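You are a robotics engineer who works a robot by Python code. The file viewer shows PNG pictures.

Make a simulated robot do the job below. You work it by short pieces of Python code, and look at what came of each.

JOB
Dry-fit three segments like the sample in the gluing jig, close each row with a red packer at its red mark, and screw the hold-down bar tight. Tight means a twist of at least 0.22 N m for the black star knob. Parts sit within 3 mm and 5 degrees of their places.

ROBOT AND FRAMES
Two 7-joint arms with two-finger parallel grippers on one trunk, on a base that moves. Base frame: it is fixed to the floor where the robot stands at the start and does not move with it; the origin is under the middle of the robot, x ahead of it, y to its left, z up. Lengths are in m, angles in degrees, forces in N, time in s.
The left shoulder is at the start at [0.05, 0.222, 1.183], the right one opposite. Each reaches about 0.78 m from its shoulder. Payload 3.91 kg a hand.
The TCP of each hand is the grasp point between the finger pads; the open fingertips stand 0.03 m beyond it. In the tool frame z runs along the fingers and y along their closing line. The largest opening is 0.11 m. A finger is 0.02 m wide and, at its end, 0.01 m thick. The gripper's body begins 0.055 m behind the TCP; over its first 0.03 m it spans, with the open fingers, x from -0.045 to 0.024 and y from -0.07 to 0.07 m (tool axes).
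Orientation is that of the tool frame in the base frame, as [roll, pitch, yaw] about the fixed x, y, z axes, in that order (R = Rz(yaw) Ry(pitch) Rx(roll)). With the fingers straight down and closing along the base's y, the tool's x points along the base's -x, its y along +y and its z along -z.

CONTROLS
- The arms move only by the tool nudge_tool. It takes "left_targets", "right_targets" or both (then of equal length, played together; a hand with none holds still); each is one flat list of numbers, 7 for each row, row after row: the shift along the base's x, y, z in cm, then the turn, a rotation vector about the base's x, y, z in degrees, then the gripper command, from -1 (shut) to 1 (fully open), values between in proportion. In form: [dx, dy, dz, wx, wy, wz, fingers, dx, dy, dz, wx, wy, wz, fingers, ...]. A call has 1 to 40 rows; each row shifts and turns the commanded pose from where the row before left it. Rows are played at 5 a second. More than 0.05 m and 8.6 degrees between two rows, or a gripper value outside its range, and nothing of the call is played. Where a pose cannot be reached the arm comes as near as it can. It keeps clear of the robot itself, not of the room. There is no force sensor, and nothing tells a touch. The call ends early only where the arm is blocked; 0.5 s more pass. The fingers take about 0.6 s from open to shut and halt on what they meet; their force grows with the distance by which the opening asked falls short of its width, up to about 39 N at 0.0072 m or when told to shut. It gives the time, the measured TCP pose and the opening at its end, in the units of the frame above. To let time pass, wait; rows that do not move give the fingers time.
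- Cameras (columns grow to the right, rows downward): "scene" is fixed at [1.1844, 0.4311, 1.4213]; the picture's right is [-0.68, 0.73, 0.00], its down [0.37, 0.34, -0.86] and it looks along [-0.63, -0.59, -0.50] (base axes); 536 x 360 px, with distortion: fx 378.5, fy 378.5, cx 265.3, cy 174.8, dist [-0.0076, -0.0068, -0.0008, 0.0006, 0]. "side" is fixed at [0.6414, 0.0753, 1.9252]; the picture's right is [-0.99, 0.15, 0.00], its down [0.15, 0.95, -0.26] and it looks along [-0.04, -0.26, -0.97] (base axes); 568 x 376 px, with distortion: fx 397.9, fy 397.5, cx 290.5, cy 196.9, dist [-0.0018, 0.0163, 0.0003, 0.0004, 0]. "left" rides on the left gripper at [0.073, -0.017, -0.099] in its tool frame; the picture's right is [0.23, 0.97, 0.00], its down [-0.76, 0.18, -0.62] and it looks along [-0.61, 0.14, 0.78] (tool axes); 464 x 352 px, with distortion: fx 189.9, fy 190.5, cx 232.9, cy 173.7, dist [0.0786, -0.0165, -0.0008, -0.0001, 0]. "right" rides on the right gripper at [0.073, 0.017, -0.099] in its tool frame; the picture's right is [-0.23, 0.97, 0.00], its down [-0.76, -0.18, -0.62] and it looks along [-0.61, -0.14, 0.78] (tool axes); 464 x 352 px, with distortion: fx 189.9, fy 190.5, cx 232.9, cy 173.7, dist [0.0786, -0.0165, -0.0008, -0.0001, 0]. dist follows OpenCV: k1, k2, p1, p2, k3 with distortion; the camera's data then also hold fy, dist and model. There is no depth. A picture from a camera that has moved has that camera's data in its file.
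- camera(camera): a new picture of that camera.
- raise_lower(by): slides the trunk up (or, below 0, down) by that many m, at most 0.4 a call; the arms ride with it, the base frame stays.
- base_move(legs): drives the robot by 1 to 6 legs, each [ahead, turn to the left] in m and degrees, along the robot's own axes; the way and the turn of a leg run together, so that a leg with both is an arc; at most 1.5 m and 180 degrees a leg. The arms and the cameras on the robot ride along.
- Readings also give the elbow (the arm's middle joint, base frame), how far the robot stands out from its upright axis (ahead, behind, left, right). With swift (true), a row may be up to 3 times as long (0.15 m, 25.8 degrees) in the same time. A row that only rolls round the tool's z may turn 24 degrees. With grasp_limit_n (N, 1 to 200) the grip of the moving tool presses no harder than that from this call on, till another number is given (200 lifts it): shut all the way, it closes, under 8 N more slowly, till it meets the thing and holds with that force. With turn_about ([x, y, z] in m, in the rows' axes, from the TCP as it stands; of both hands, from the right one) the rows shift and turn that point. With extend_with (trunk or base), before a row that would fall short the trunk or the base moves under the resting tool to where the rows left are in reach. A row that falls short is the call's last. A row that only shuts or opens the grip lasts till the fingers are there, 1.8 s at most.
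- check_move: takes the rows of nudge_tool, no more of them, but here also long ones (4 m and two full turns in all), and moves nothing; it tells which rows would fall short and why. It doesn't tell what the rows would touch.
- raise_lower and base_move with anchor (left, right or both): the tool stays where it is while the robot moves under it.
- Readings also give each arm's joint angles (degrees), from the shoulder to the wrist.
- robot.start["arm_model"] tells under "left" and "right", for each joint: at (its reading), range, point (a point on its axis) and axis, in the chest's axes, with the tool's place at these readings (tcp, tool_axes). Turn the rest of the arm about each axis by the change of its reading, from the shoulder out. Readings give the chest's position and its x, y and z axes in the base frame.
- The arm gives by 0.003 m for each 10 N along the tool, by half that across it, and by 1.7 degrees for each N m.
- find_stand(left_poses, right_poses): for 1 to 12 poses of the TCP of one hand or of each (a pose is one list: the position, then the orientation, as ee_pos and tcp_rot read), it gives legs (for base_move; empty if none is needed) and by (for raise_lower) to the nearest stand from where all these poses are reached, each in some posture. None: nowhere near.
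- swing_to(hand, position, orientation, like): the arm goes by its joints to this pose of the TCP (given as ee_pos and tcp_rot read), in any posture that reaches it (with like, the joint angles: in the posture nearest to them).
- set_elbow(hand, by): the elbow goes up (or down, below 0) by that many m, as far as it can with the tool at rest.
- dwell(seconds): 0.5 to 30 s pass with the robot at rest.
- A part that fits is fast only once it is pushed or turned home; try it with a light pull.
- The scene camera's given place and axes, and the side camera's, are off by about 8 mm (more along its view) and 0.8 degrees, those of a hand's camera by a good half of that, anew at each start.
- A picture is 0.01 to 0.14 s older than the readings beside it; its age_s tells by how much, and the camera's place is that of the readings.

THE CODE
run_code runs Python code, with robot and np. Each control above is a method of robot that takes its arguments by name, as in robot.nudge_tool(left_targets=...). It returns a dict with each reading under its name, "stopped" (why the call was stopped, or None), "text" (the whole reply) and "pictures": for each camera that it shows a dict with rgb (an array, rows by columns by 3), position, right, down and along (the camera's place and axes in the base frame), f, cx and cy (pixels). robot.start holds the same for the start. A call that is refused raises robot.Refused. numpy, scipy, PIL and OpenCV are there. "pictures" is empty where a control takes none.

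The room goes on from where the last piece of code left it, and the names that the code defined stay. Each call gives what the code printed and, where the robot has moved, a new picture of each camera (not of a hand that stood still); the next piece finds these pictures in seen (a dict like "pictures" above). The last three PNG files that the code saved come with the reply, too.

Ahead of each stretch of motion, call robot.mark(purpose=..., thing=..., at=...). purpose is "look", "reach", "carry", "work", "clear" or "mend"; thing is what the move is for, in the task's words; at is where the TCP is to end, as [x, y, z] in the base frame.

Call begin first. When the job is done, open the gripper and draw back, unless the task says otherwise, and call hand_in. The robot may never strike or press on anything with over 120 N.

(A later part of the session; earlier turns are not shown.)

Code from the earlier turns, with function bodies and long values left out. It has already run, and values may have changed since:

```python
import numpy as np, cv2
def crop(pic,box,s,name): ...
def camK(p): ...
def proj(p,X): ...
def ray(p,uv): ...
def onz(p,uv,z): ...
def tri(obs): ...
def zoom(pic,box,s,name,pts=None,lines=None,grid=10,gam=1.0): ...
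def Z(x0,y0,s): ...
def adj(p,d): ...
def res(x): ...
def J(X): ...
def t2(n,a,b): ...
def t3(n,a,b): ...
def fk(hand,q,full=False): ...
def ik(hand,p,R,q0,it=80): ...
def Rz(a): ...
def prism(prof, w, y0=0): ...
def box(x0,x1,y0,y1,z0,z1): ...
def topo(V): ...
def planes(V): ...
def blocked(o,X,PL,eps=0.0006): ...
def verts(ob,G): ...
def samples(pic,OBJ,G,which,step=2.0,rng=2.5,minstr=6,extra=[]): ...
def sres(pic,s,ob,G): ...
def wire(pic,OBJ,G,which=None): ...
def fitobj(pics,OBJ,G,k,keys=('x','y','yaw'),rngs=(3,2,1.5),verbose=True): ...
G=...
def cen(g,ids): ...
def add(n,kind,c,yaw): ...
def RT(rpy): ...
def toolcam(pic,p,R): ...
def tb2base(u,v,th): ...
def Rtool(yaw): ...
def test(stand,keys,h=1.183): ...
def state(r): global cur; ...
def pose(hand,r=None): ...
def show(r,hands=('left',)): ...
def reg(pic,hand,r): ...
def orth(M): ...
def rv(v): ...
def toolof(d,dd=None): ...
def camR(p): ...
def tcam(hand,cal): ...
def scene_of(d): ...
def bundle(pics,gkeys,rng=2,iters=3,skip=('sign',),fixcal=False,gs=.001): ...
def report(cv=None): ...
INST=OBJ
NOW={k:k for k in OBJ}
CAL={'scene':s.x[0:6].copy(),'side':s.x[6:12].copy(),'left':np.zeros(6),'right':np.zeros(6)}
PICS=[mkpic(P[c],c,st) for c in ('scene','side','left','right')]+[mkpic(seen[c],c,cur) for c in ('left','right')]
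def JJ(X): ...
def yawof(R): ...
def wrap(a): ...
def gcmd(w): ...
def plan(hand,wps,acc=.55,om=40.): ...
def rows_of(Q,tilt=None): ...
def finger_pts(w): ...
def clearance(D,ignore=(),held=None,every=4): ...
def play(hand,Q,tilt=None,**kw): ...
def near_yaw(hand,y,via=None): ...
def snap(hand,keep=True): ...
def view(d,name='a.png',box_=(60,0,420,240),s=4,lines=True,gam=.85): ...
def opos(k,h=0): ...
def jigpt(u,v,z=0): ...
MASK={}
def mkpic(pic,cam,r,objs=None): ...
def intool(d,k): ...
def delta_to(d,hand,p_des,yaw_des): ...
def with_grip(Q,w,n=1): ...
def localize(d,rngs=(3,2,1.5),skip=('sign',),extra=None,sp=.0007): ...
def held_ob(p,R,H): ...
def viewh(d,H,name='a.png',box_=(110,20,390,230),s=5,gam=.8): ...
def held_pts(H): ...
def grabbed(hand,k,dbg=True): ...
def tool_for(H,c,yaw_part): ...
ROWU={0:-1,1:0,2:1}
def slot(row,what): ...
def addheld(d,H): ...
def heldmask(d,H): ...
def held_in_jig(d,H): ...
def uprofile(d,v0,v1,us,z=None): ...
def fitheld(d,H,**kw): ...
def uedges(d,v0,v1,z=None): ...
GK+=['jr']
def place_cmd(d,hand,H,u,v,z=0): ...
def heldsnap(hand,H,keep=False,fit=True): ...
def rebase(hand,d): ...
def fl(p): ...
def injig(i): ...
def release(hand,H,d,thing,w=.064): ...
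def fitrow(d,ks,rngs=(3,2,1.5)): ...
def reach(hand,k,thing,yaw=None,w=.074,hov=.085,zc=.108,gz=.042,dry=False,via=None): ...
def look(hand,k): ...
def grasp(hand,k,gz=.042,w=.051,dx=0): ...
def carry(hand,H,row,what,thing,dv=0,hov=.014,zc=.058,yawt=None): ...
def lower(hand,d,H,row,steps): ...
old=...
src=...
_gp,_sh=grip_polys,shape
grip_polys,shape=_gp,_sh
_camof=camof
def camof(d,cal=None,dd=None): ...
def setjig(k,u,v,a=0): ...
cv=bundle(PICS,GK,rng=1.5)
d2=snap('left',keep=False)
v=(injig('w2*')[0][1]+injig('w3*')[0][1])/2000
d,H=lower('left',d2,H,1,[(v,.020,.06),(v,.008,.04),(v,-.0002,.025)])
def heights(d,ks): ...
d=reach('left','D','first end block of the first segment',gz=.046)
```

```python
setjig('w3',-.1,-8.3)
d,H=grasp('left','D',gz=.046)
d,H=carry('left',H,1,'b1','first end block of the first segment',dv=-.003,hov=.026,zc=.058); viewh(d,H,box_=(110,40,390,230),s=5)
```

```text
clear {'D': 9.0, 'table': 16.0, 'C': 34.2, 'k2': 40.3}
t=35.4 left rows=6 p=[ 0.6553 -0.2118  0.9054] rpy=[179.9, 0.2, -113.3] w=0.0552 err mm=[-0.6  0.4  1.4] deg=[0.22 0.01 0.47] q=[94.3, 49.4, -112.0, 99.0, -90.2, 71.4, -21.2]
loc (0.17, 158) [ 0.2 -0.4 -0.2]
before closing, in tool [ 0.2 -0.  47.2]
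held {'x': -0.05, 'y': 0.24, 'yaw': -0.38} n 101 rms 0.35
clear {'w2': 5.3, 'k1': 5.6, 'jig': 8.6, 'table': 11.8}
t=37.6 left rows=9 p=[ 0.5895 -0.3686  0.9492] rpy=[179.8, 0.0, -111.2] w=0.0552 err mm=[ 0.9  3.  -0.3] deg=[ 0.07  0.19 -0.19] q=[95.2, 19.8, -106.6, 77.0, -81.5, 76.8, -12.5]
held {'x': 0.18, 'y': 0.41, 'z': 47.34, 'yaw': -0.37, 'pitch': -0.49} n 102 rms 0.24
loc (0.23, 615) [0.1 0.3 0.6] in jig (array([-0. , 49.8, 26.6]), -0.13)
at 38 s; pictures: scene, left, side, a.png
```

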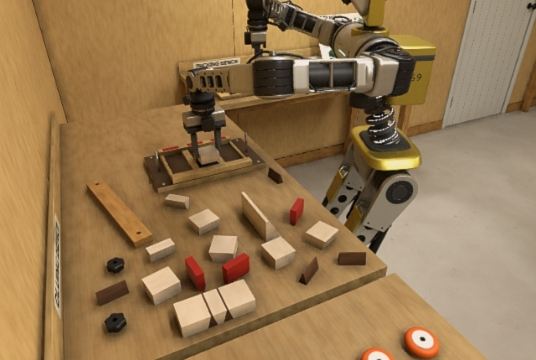

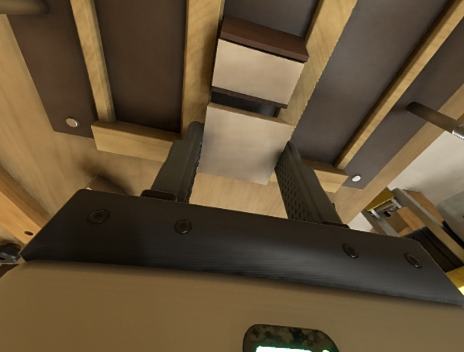

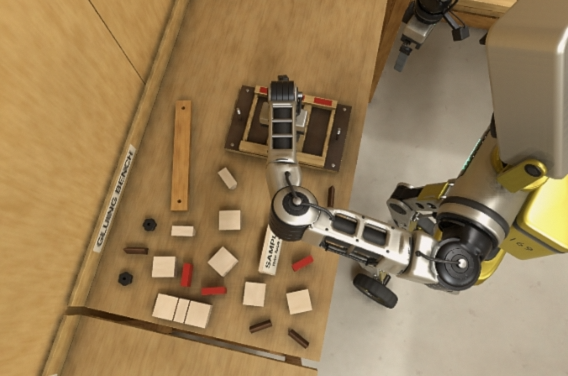

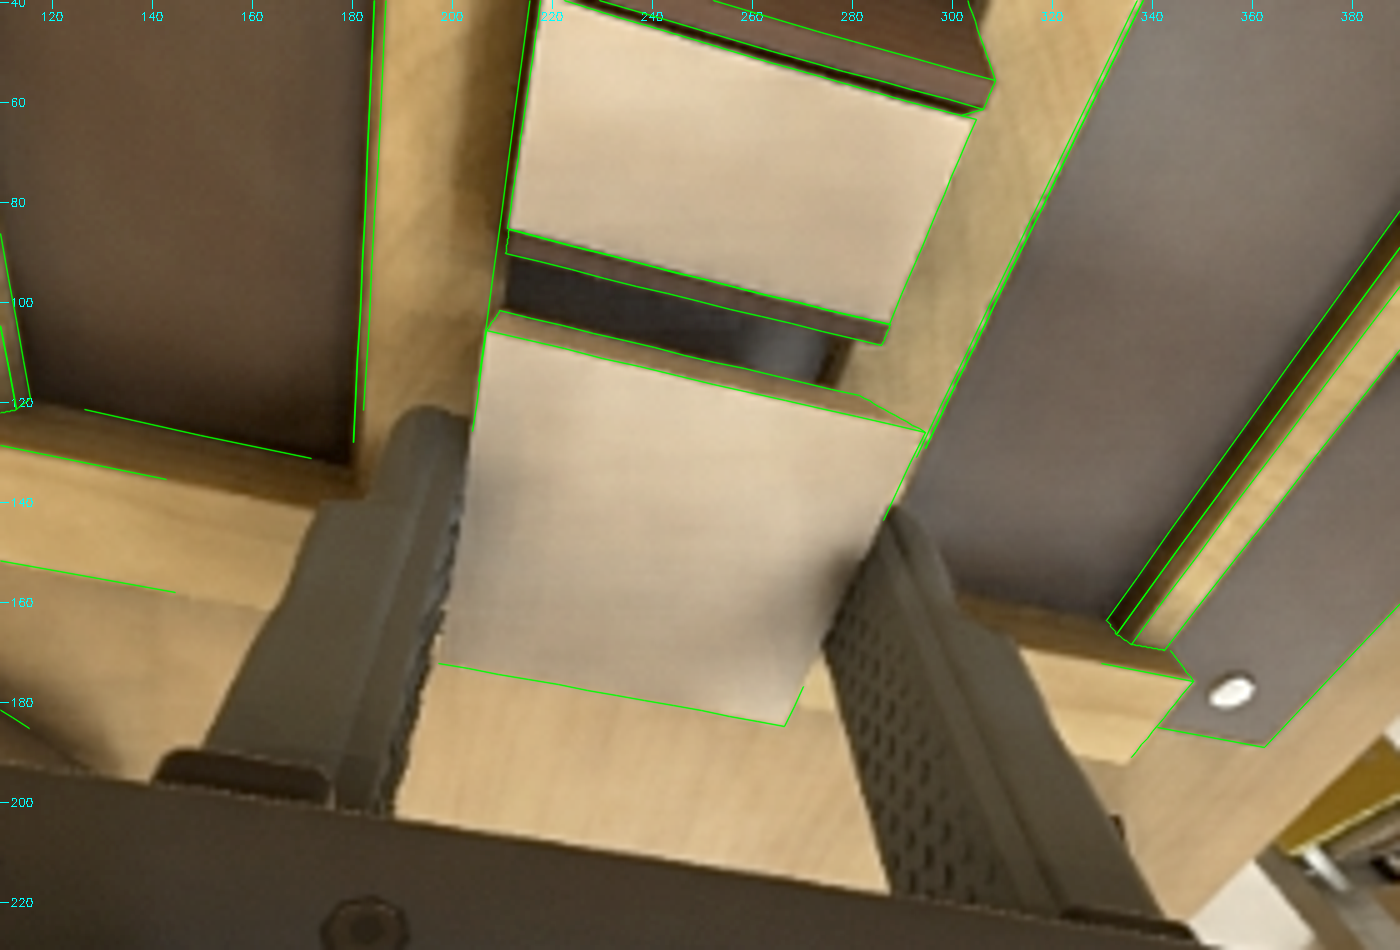

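```python
v=slot(1,'b1')[1]
d,H=lower('left',d,H,1,[(v-.003,.021,.04),(v-.003,.013,.04),(v-.0005,.003,.03),(v-.0004,-.0005,.02)]); viewh(d,H,box_=(110,40,390,230),s=5)
```

```text
t=38.8 left rows=5 p=[ 0.5892 -0.3676  0.9235] rpy=[-179.9, 0.0, -110.7] w=0.0552 err mm=[-0.6  1.5  0.4] deg=[-0.04 -0.09  0.32] q=[92.6, 19.3, -107.7, 76.5, -83.5, 74.2, -11.8]
held {'x': 0.09, 'y': 0.3, 'z': 47.54, 'yaw': -0.37, 'pitch': -0.45} n 75 rms 0.18
loc (0.26, 623) [ 0.2 -0.3  0.1] in jig (array([-0.5, 50.1, -0.4]), 0.3)
at 39 s; pictures: scene, left, side, a.png
```

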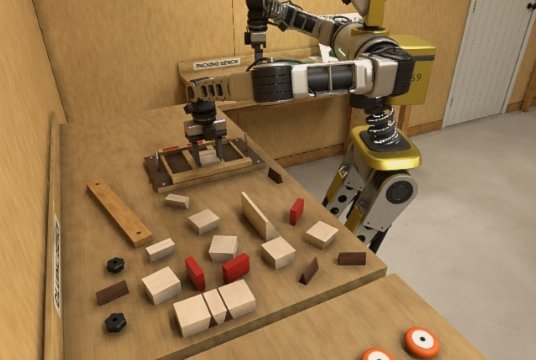

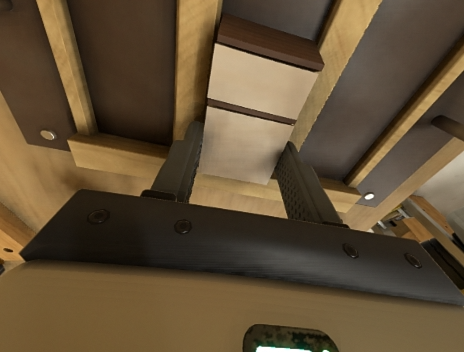

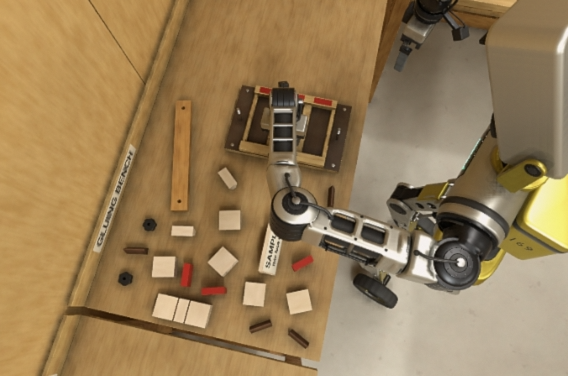

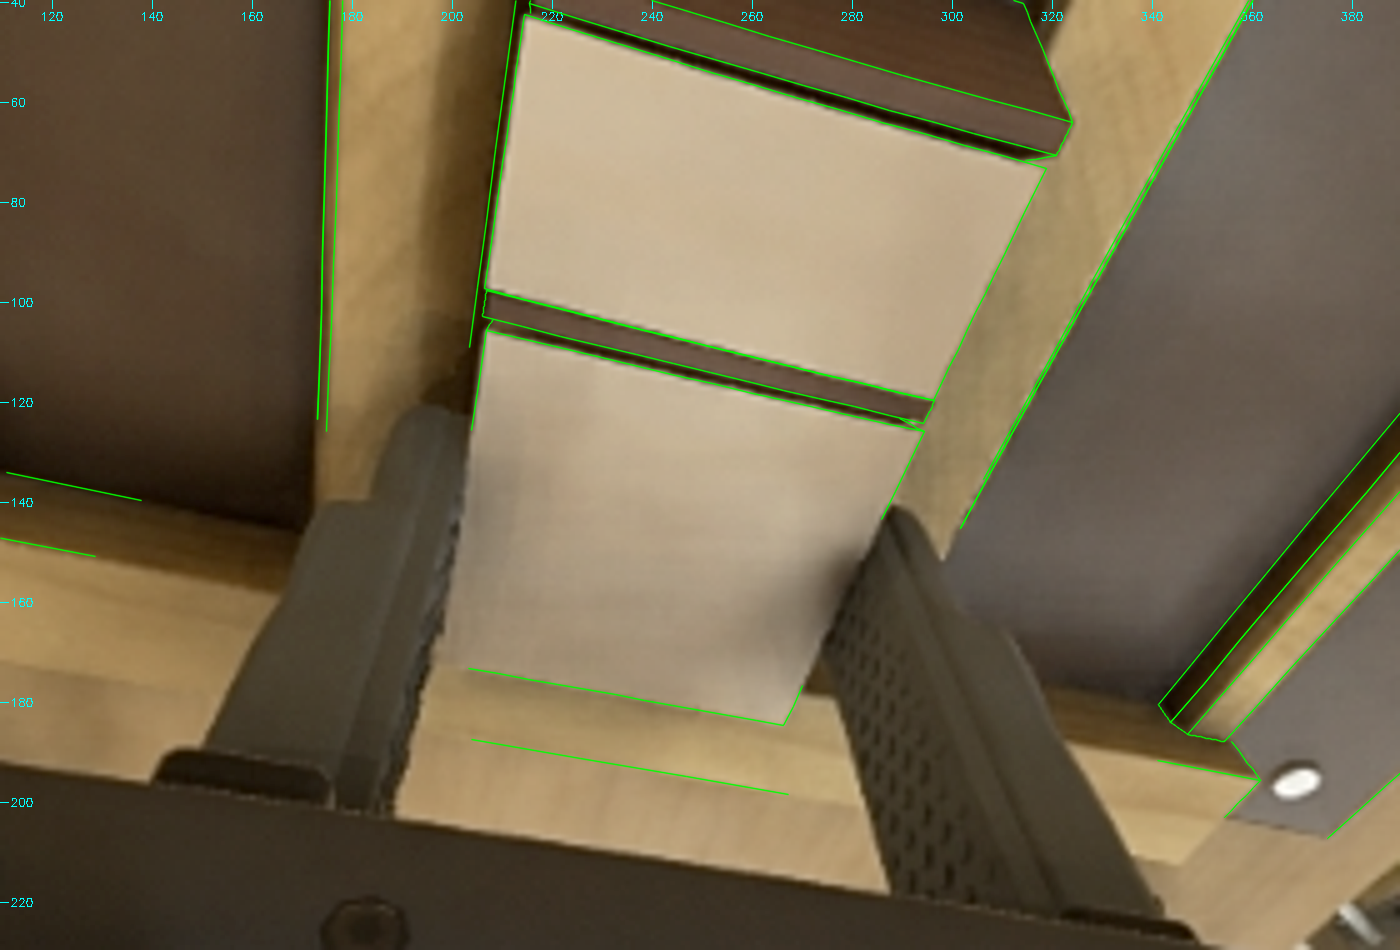

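```python
rebase('left',d); d=release('left',H,d,'first end block of the first segment')
d=reach('left','F','second end block of the first segment',gz=.046,zc=.112); viewh(d,None,box_=(20,0,460,240),s=3)
```

```text
t=39.5 left rows=1 p=[ 0.5881 -0.3676  0.9229] rpy=[-179.8, 0.1, -110.8] w=0.064 err mm=[-1.1  1.4 -0.6] deg=[ 0.02 -0.22 -0.08] q=[92.6, 19.3, -107.8, 76.6, -83.6, 74.2, -11.7]
loc (0.33, 735)
   D ([-0.5, 50.0], 0.2)
clear {'D': 14.3, 'k1': 14.8, 'w2': 19.4, 'jig': 24.9}
t=42.9 left rows=15 p=[0.6223 0.0664 0.9429] rpy=[-179.8, 0.0, -87.8] w=0.0731 err mm=[ 1.2  0.6 -0.1] deg=[ 0.01 -0.2  -0.24] q=[106.8, 112.6, -114.6, 131.3, -100.9, 87.4, -24.4]
loc (0.19, 256) [-0.6 -0.6  0.3]
F shift mm -0.0 0.1 deg -0.02 n 132 rms 0.14
at 43 s; pictures: scene, left, side, a.png
```

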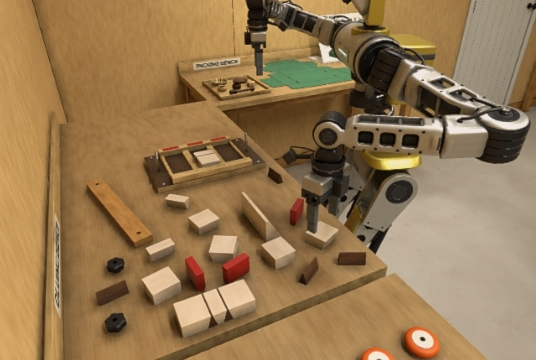

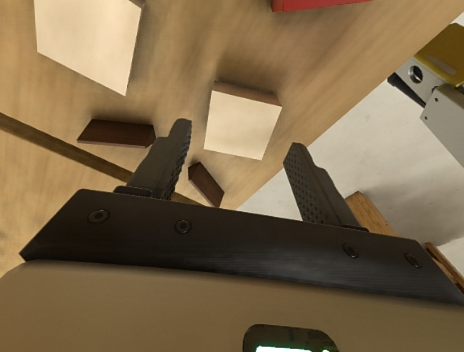

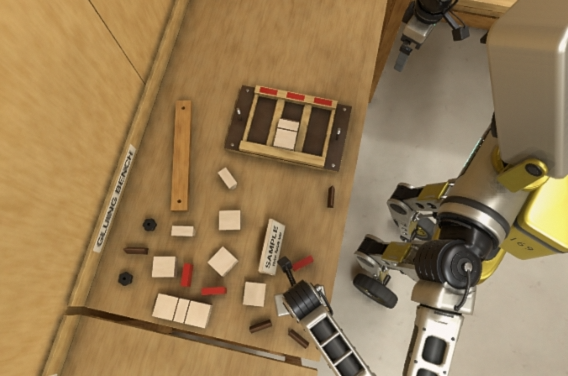

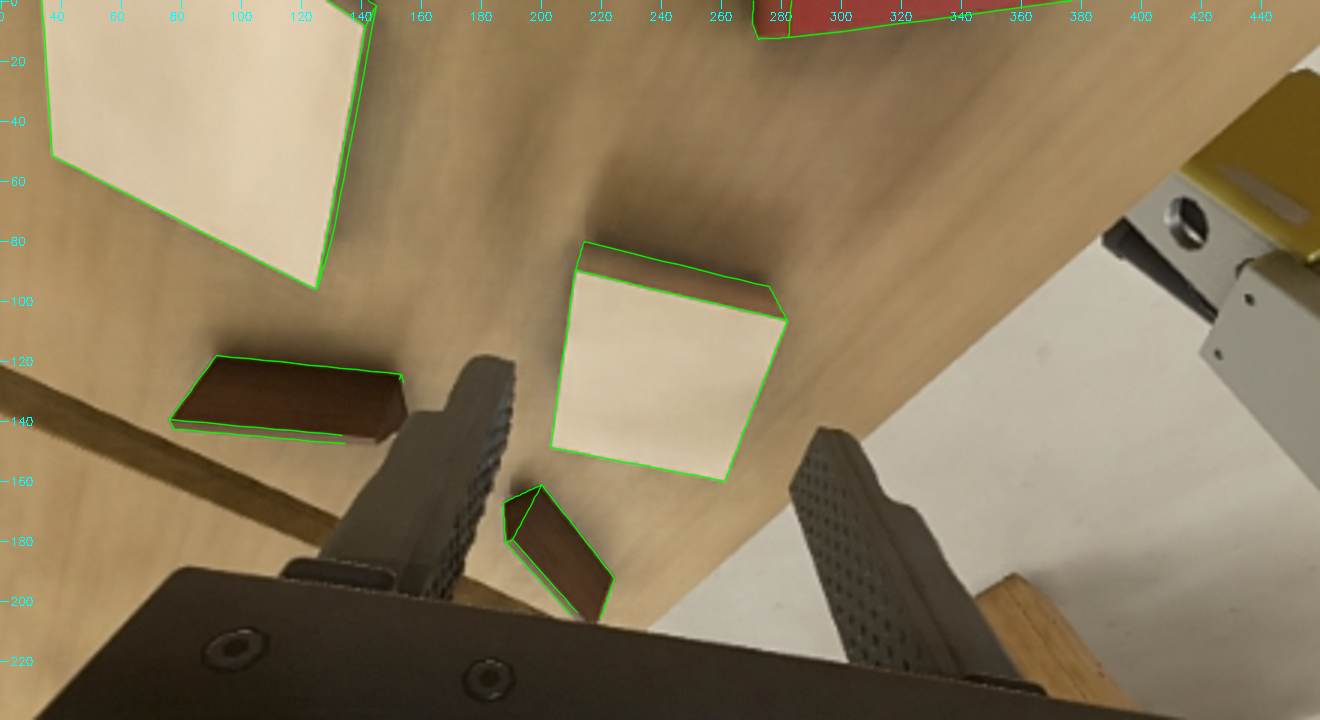

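```python
d,H=grasp('left','F',gz=.046)
d,H=carry('left',H,1,'b2','second end block of the first segment',dv=-.004,hov=.024,zc=.074); viewh(d,H,box_=(110,20,390,230),s=5)
```

```text
clear {'F': 9.0, 'table': 16.0, 'E': 26.2, 'w4': 28.9}
t=44.7 left rows=6 p=[0.6218 0.0666 0.9037] rpy=[-179.9, 0.1, -87.4] w=0.0552 err mm=[ 0.7  0.8 -0.3] deg=[ 0.1  -0.1   0.18] q=[104.8, 110.9, -121.6, 129.0, -105.5, 79.8, -23.4]
loc (0.23, 187) [-0.6 -0.4 -0.6]
before closing, in tool [-0.8  0.4 45.6]
held {'x': -0.83, 'y': 0.18, 'yaw': 179.77} n 103 rms 0.2
clear {'w3': 7.4, 'k1': 9.1, 'table': 13.4, 'jig': 13.6}
t=48.8 left rows=18 p=[ 0.5575 -0.4512  0.9459] rpy=[-179.9, 0.1, -110.9] w=0.0552 err mm=[ 0.1 -0.1  0. ] deg=[ 0.06 -0.13  0.26] q=[91.3, 1.2, -104.4, 53.1, -80.3, 79.5, -17.0]
held {'x': -1.01, 'y': 0.34, 'z': 46.08, 'yaw': 179.91, 'pitch': -0.08} n 108 rms 0.16
loc (0.2, 377) [-0.6  0.9 -0.3] in jig (array([ -0.1, -37. ,  23. ]), 0.4)
at 49 s; pictures: scene, left, side, a.png
```

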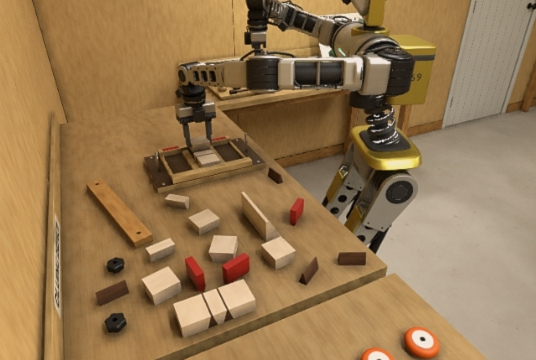

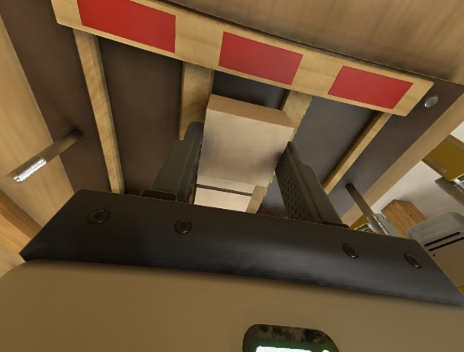

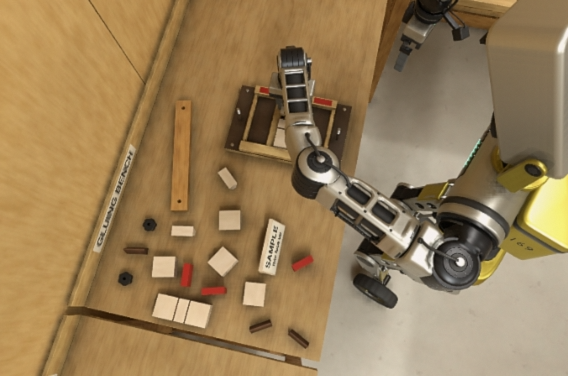

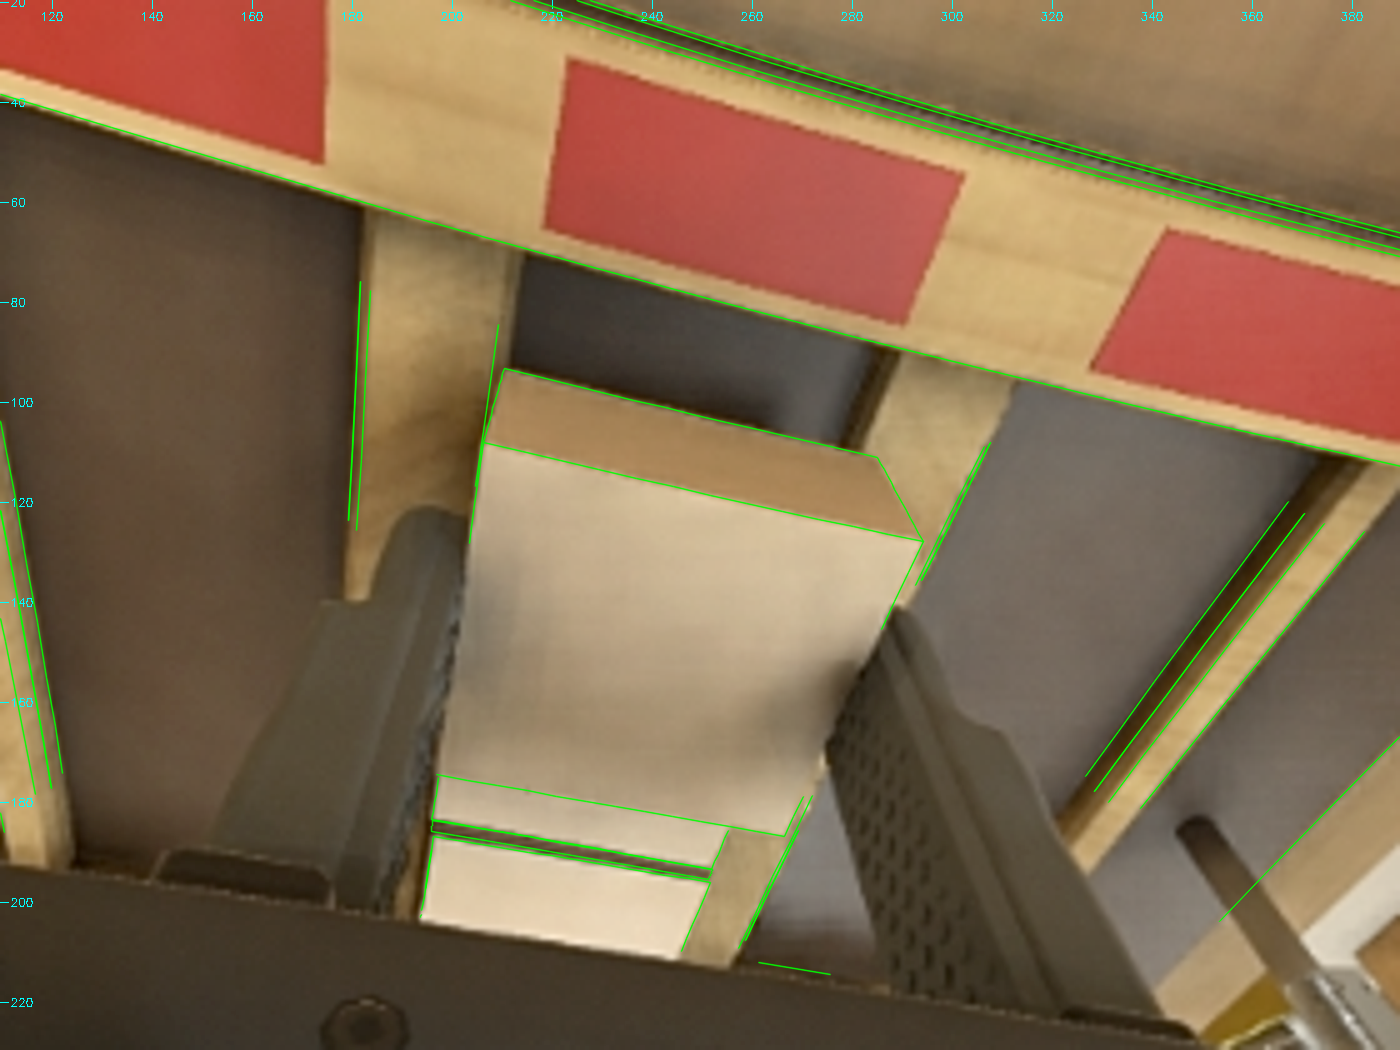

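```python
v=slot(1,'b2')[1]; print(v)
d,H=lower('left',d,H,1,[(v-.004,.012,.05),(v-.004,.0003,.03),(v+.0008,-.0002,.012)]); viewh(d,H,box_=(110,20,390,230),s=5)
```

```text
-0.0329946688839495
t=50.2 left rows=6 p=[ 0.5592 -0.4467  0.9219] rpy=[-179.9, -0.1, -111.3] w=0.0552 err mm=[-0.1  0.2 -0.3] deg=[-0.13 -0.06  0.  ] q=[89.2, 2.0, -105.3, 53.8, -81.5, 77.1, -17.4]
held {'x': -1.01, 'y': 0.32, 'z': 46.16, 'yaw': 179.88, 'pitch': -0.13} n 109 rms 0.16
loc (0.41, 460) [-0.1  0.2  0.4] in jig (array([  0.3, -32.7,   0.3]), -0.22)
at 50 s; pictures: scene, left, side, a.png
```

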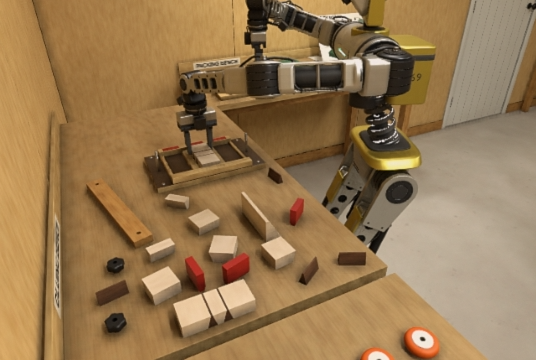

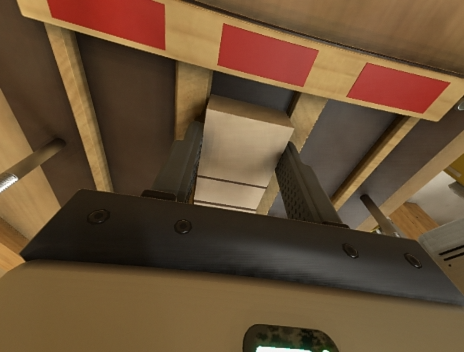

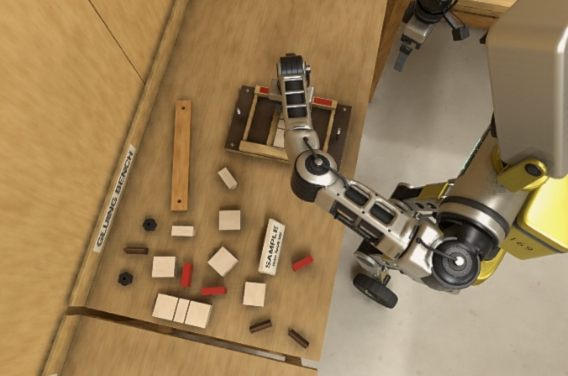

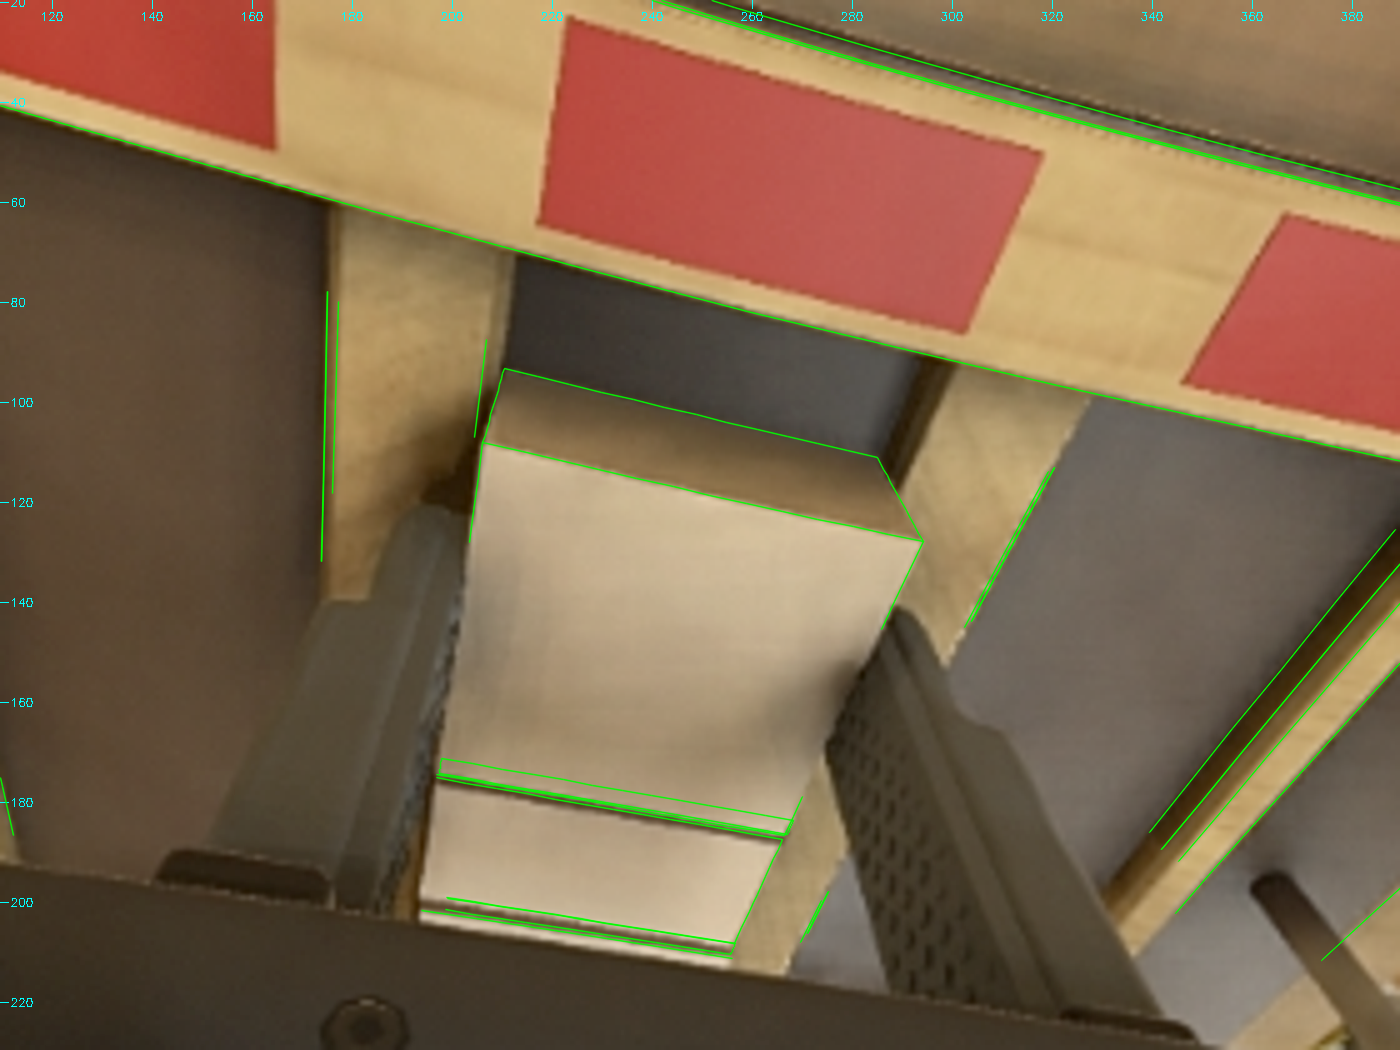

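```python
ROWS={1:dict(b1='D',wa='w2',key='k1',wb='w3',b2='F')}
def closed(row,dv=.3):
    for what,k in ROWS[row].items():
        if what!='b2' and k in NOW: u,v=slot(row,what); setjig(k,injig(NOW[k])[0][0],v*1000+(dv if what!='b1' else 0))
def renew(row):
    for what,k in ROWS[row].items():
        if k in NOW and what!='b2': INST[NOW[k]+'*']=dict(INST[NOW[k]]); NOW[k]=NOW[k]+'*'
renew(1); closed(1)
rebase('left',d); d=release('left',H,d,'second end block of the first segment'); viewh(d,None,'b.png',box_=(160,70,340,220),s=7)
d=reach('left','w1','dark wedge of the second segment',yaw=-195,gz=.0435,zc=.122); viewh(d,None,box_=(20,0,460,240),s=3)
```

```text
t=50.8 left rows=1 p=[ 0.5609 -0.4446  0.9233] rpy=[-179.9, -0.1, -111.3] w=0.064 err mm=[1.6 2.6 0.5] deg=[-0.13 -0.06  0.19] q=[89.3, 2.4, -105.3, 54.4, -81.6, 76.9, -17.1]
loc (0.53, 624)
   F ([0.4, -33.4], 0.2)
clear {'F': 13.6, 'k1': 15.2, 'w3': 19.3, 'jig': 30.1}
t=54.1 left rows=15 p=[ 0.4887 -0.1935  0.9437] rpy=[-179.8, 0.2, 165.9] w=0.0729 err mm=[0.1 1.  0.7] deg=[-0.24 -0.14  0.21] q=[97.9, 45.0, -109.8, 130.5, -95.2, 75.5, -65.8]
loc (0.39, 436) [-0.3 -0.  -0.3]
w1 shift mm 0.1 0.1 deg 0.03 n 84 rms 0.13
at 54 s; pictures: scene, left, side, b.png, a.png
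```

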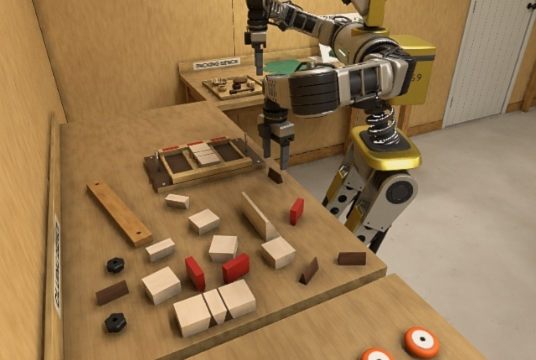

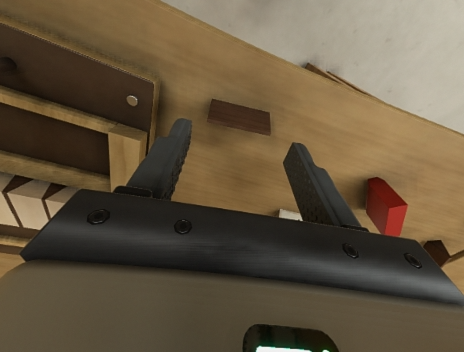

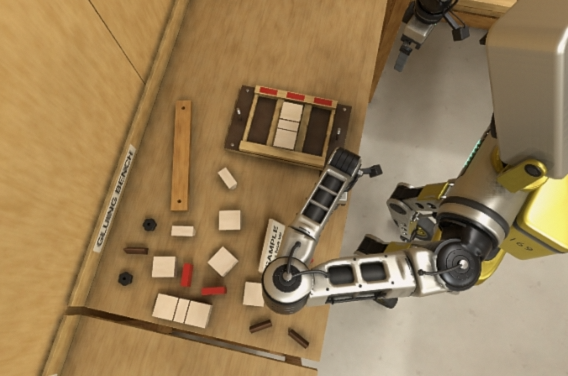

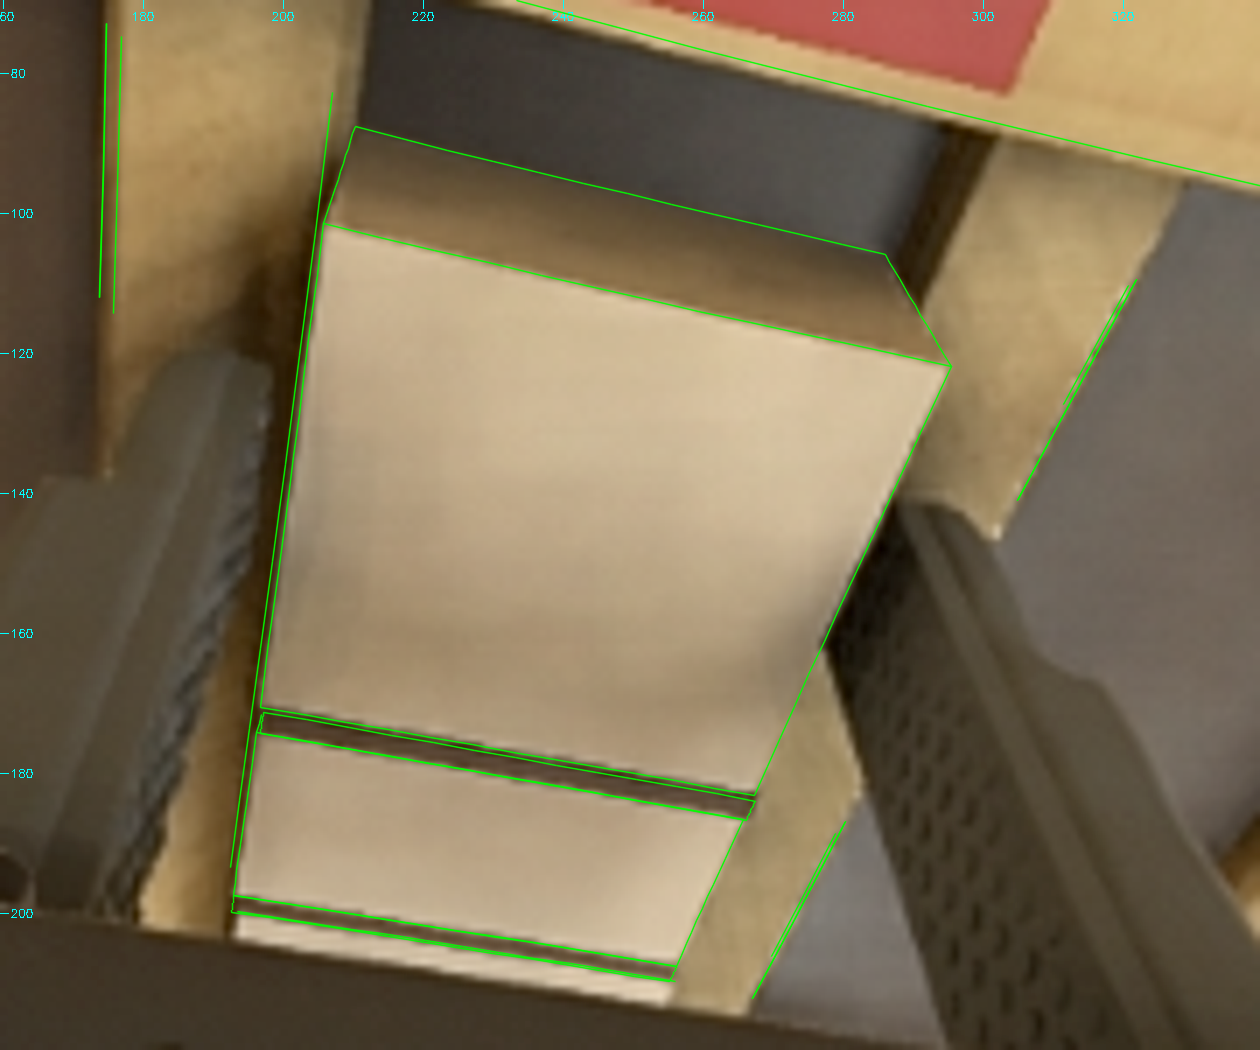

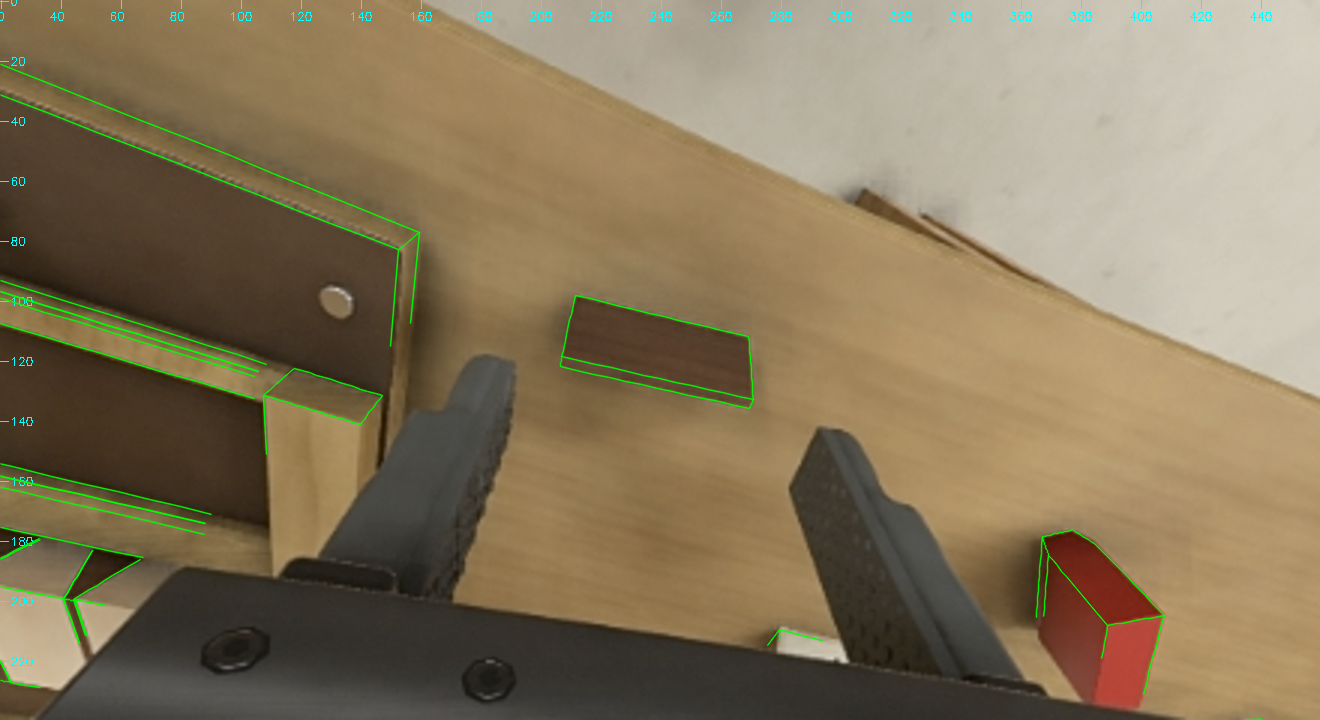

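```python
setjig('F',.3,-32.7); PICS[-2]['noedge']=True
def put_wedge(k,row,what,thing,dv,zc=.058):
    global d,H
    d,H=grasp('left',k,gz=.0435)
    d,H=carry('left',H,row,what,thing,dv=dv,zc=zc)
    q,a=held_in_jig(d,H); u,v=slot(row,what); v+=dv
    assert abs(q[0]-u*1000)<4 and abs(q[1]-v*1000)<4 and abs(a)<2
    d,H=lower('left',d,H,row,[(v,.010,.03),(v,0,.025)]); viewh(d,H,box_=(20,0,460,240),s=3)
put_wedge('w1',0,'wa','dark wedge of the second segment',-.001,zc=.062)
```

```text
clear {'w1': 9.0, 'table': 13.5, 'jig': 24.3, 'p3': 73.8}
t=55.9 left rows=6 p=[ 0.4893 -0.193   0.9027] rpy=[-179.9, 0.3, 165.5] w=0.0553 err mm=[0.6 1.4 1.2] deg=[-0.17 -0.27 -0.22] q=[92.4, 43.8, -113.0, 128.2, -102.5, 72.2, -65.4]
loc (0.32, 268) [-0.3 -1.3  0.4]
before closing, in tool [ 0.1 -0.5 44.4]
held {'x': -0.25, 'y': 0.3, 'yaw': 0.09} n 65 rms 0.11
clear {'jig': 6.2, 'stud2': 10.7, 'table': 12.1, 'D': 13.1}
t=59.4 left rows=15 p=[ 0.5053 -0.3653  0.9341] rpy=[179.9, 0.1, -111.8] w=0.0553 err mm=[ 0.3  1.1 -0.6] deg=[ 0.13  0.06 -0.32] q=[93.8, 16.6, -105.6, 89.4, -86.0, 75.6, 3.2]
held {'x': -0.2, 'y': 0.25, 'z': 44.45, 'yaw': 0.17, 'pitch': -0.36} n 75 rms 0.15
loc (0.53, 586) [ 0.6  1.5 -0.4] in jig (array([-79.7,  24.2,  13.1]), -0.35)
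t=60.3 left rows=3 p=[ 0.5042 -0.3679  0.9211] rpy=[179.9, 0.1, -111.3] w=0.0553 err mm=[-0.8 -1.6  0.4] deg=[0.13 0.06 0.26] q=[92.4, 15.7, -106.3, 88.2, -87.0, 74.6, 3.6]
held {'x': -0.22, 'y': -0.31, 'z': 44.59, 'yaw': 0.14, 'pitch': -0.41} n 68 rms 0.15
loc (0.53, 578) [0.3 0.9 0.2] in jig (array([-79.2,  21. ,   0.3]), 0.13)
at 60 s; pictures: scene, left, side, a.png
```

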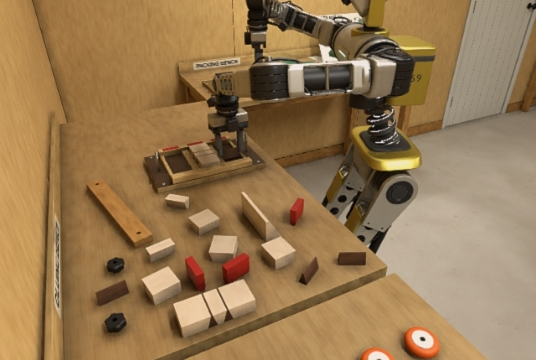

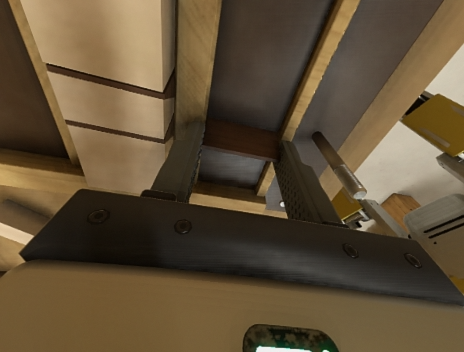

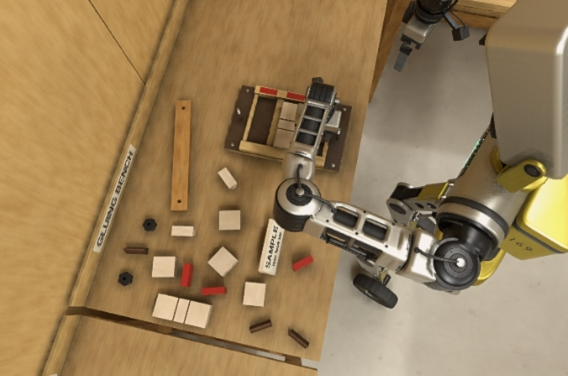

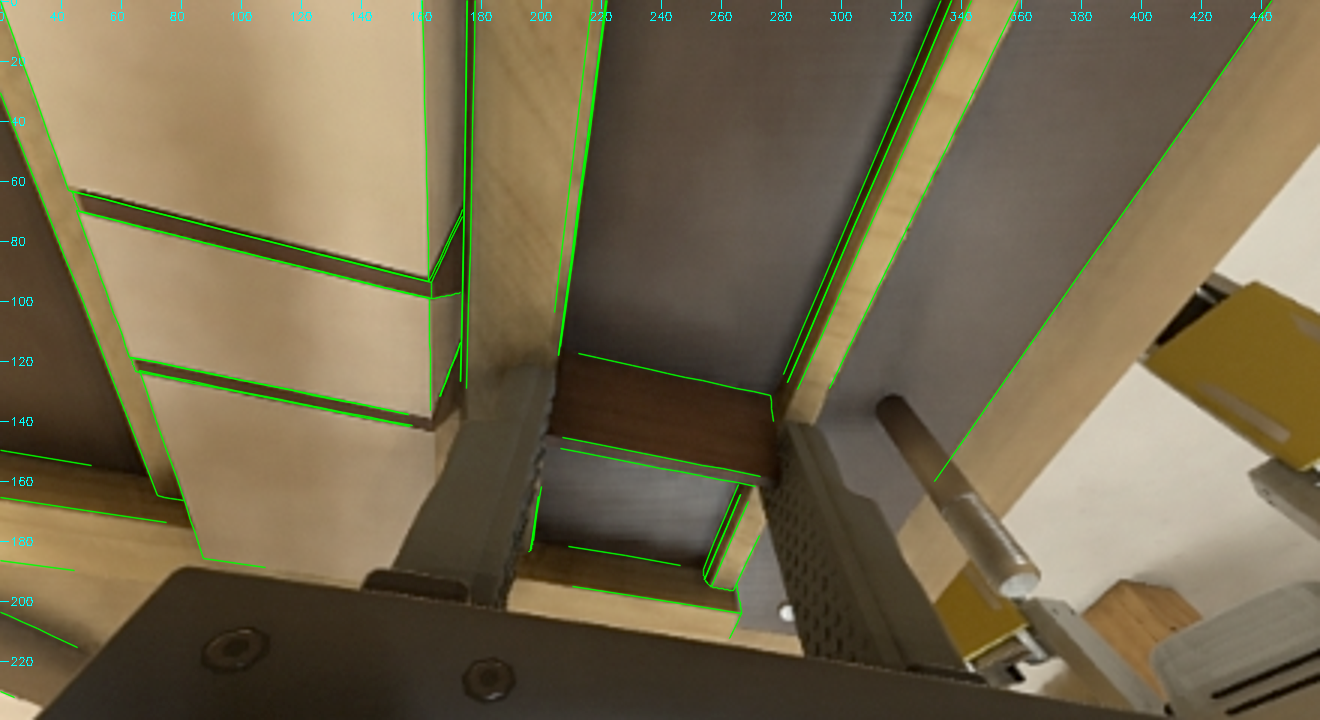

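```python
def refresh(n=2):
    for i in range(n): cv=bundle(PICS,GK,rng=1.5)
    print({q:round(G[q]*1000,2) for q in ('zt','w','L','K','pt','ph','jh','jl','jfh','jp','bh')},np.round(CAL['left'][:3]*1000,2),np.round(np.degrees(CAL['left'][3:]),2))
    for r_ in ROWS: print(r_,{w:injig(NOW[k]) for w,k in ROWS[r_].items() if k in NOW and INST[NOW[k]].get('inj')})
ROWS[0]=dict(b1='B',wa='w1',key='k2',wb='w5',b2='E')
rebase('left',d); d=release('left',H,d,'dark wedge of the second segment')
refresh(3); rebase('left',d)
d=reach('left','w5','second dark wedge of the second segment',gz=.0435,zc=.112); viewh(d,None,box_=(20,0,460,240),s=3)
```

```text
t=60.9 left rows=1 p=[ 0.5049 -0.3666  0.9213] rpy=[179.9, 0.1, -111.3] w=0.0642 err mm=[0.3 0.9 0.1] deg=[0.13 0.06 0.1 ] q=[92.4, 15.9, -106.3, 88.4, -87.1, 74.5, 3.5]
loc (0.52, 666)
   w1 ([-77.9, 20.8], 0.4)
rms 0.244 11076
rms 0.239 11079
rms 0.237 11106
{'zt': 857.98, 'w': 55.68, 'L': 51.73, 'K': 25.69, 'pt': 15.68, 'ph': 44.92, 'jh': 18.23, 'jl': 153.28, 'jfh': 17.44, 'jp': 79.89, 'bh': 19.54} [-3.53 -3.73  4.89] [-0.02 -0.42  0.22]
1 {'b1': ([-0.6, 50.3], 0.0), 'wa': ([0.2, 22.8], 0.2), 'key': ([0.1, 8.3], 0.1), 'wb': ([-0.6, -6.0], 0.2), 'b2': ([0.3, -34.3], 0.0)}
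0 {'wa': ([-77.8, 19.9], 0.4)}
clear {'stud2': 6.8, 'w2': 12.3, 'k1': 12.3, 'D': 12.3}
t=64.9 left rows=17 p=[0.6367 0.1568 0.9444] rpy=[-179.9, 0.0, -136.9] w=0.0735 err mm=[-0.3  2.5  1.4] deg=[-0.07 -0.07  0.1 ] q=[105.0, 125.9, -107.6, 123.5, -100.2, 90.3, -95.0]
loc (0.21, 245) [-0.1 -1.2  0.3]
w5 shift mm -0.0 -0.0 deg 0.34 n 94 rms 0.15
at 65 s; pictures: scene, left, side, a.png
```

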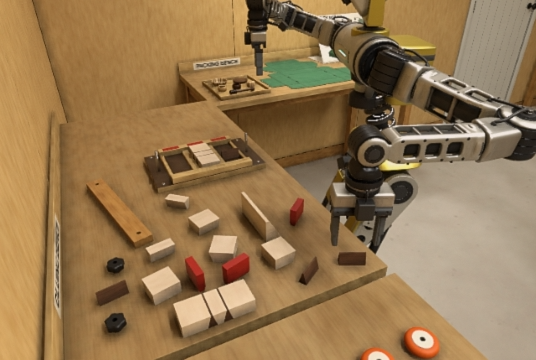

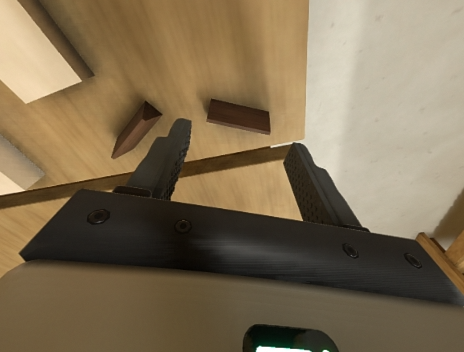

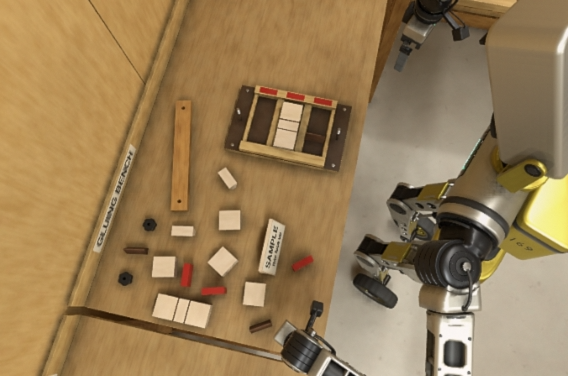

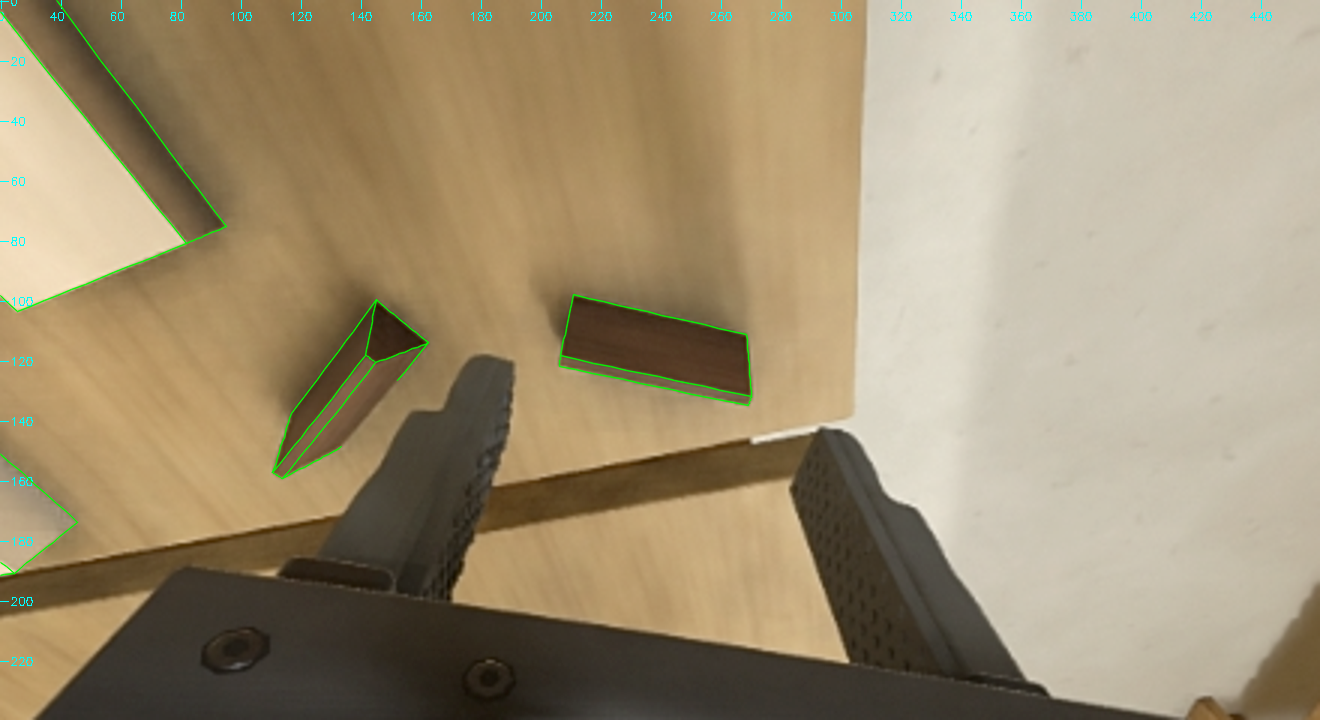

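```python
dd=PICS[-2]; viewh(dd,None,'a.png',box_=(170,90,320,210),s=8); zoom(camof(dd),(170,90,320,210),8,'b.png',gam=.6)
print(dd['d'][:3]*1000,np.degrees(dd['d'][3:]))
def slot(row,what):
    f=.0765; L,K,t=.052,.026,.003
    v=dict(b1=f-L/2,wa=f-L-t/2,key=f-L-t-K/2,wb=f-L-1.5*t-K,b2=f-1.5*L-2*t-K,pack=-f+.0085)[what]
    return ROWU[row]*G['jp'],v
```

```text
[-0.2169 -0.3456 -0.297 ] [-0.0434 -0.0926  0.0282]
at 65 s; pictures: a.png, b.png
```

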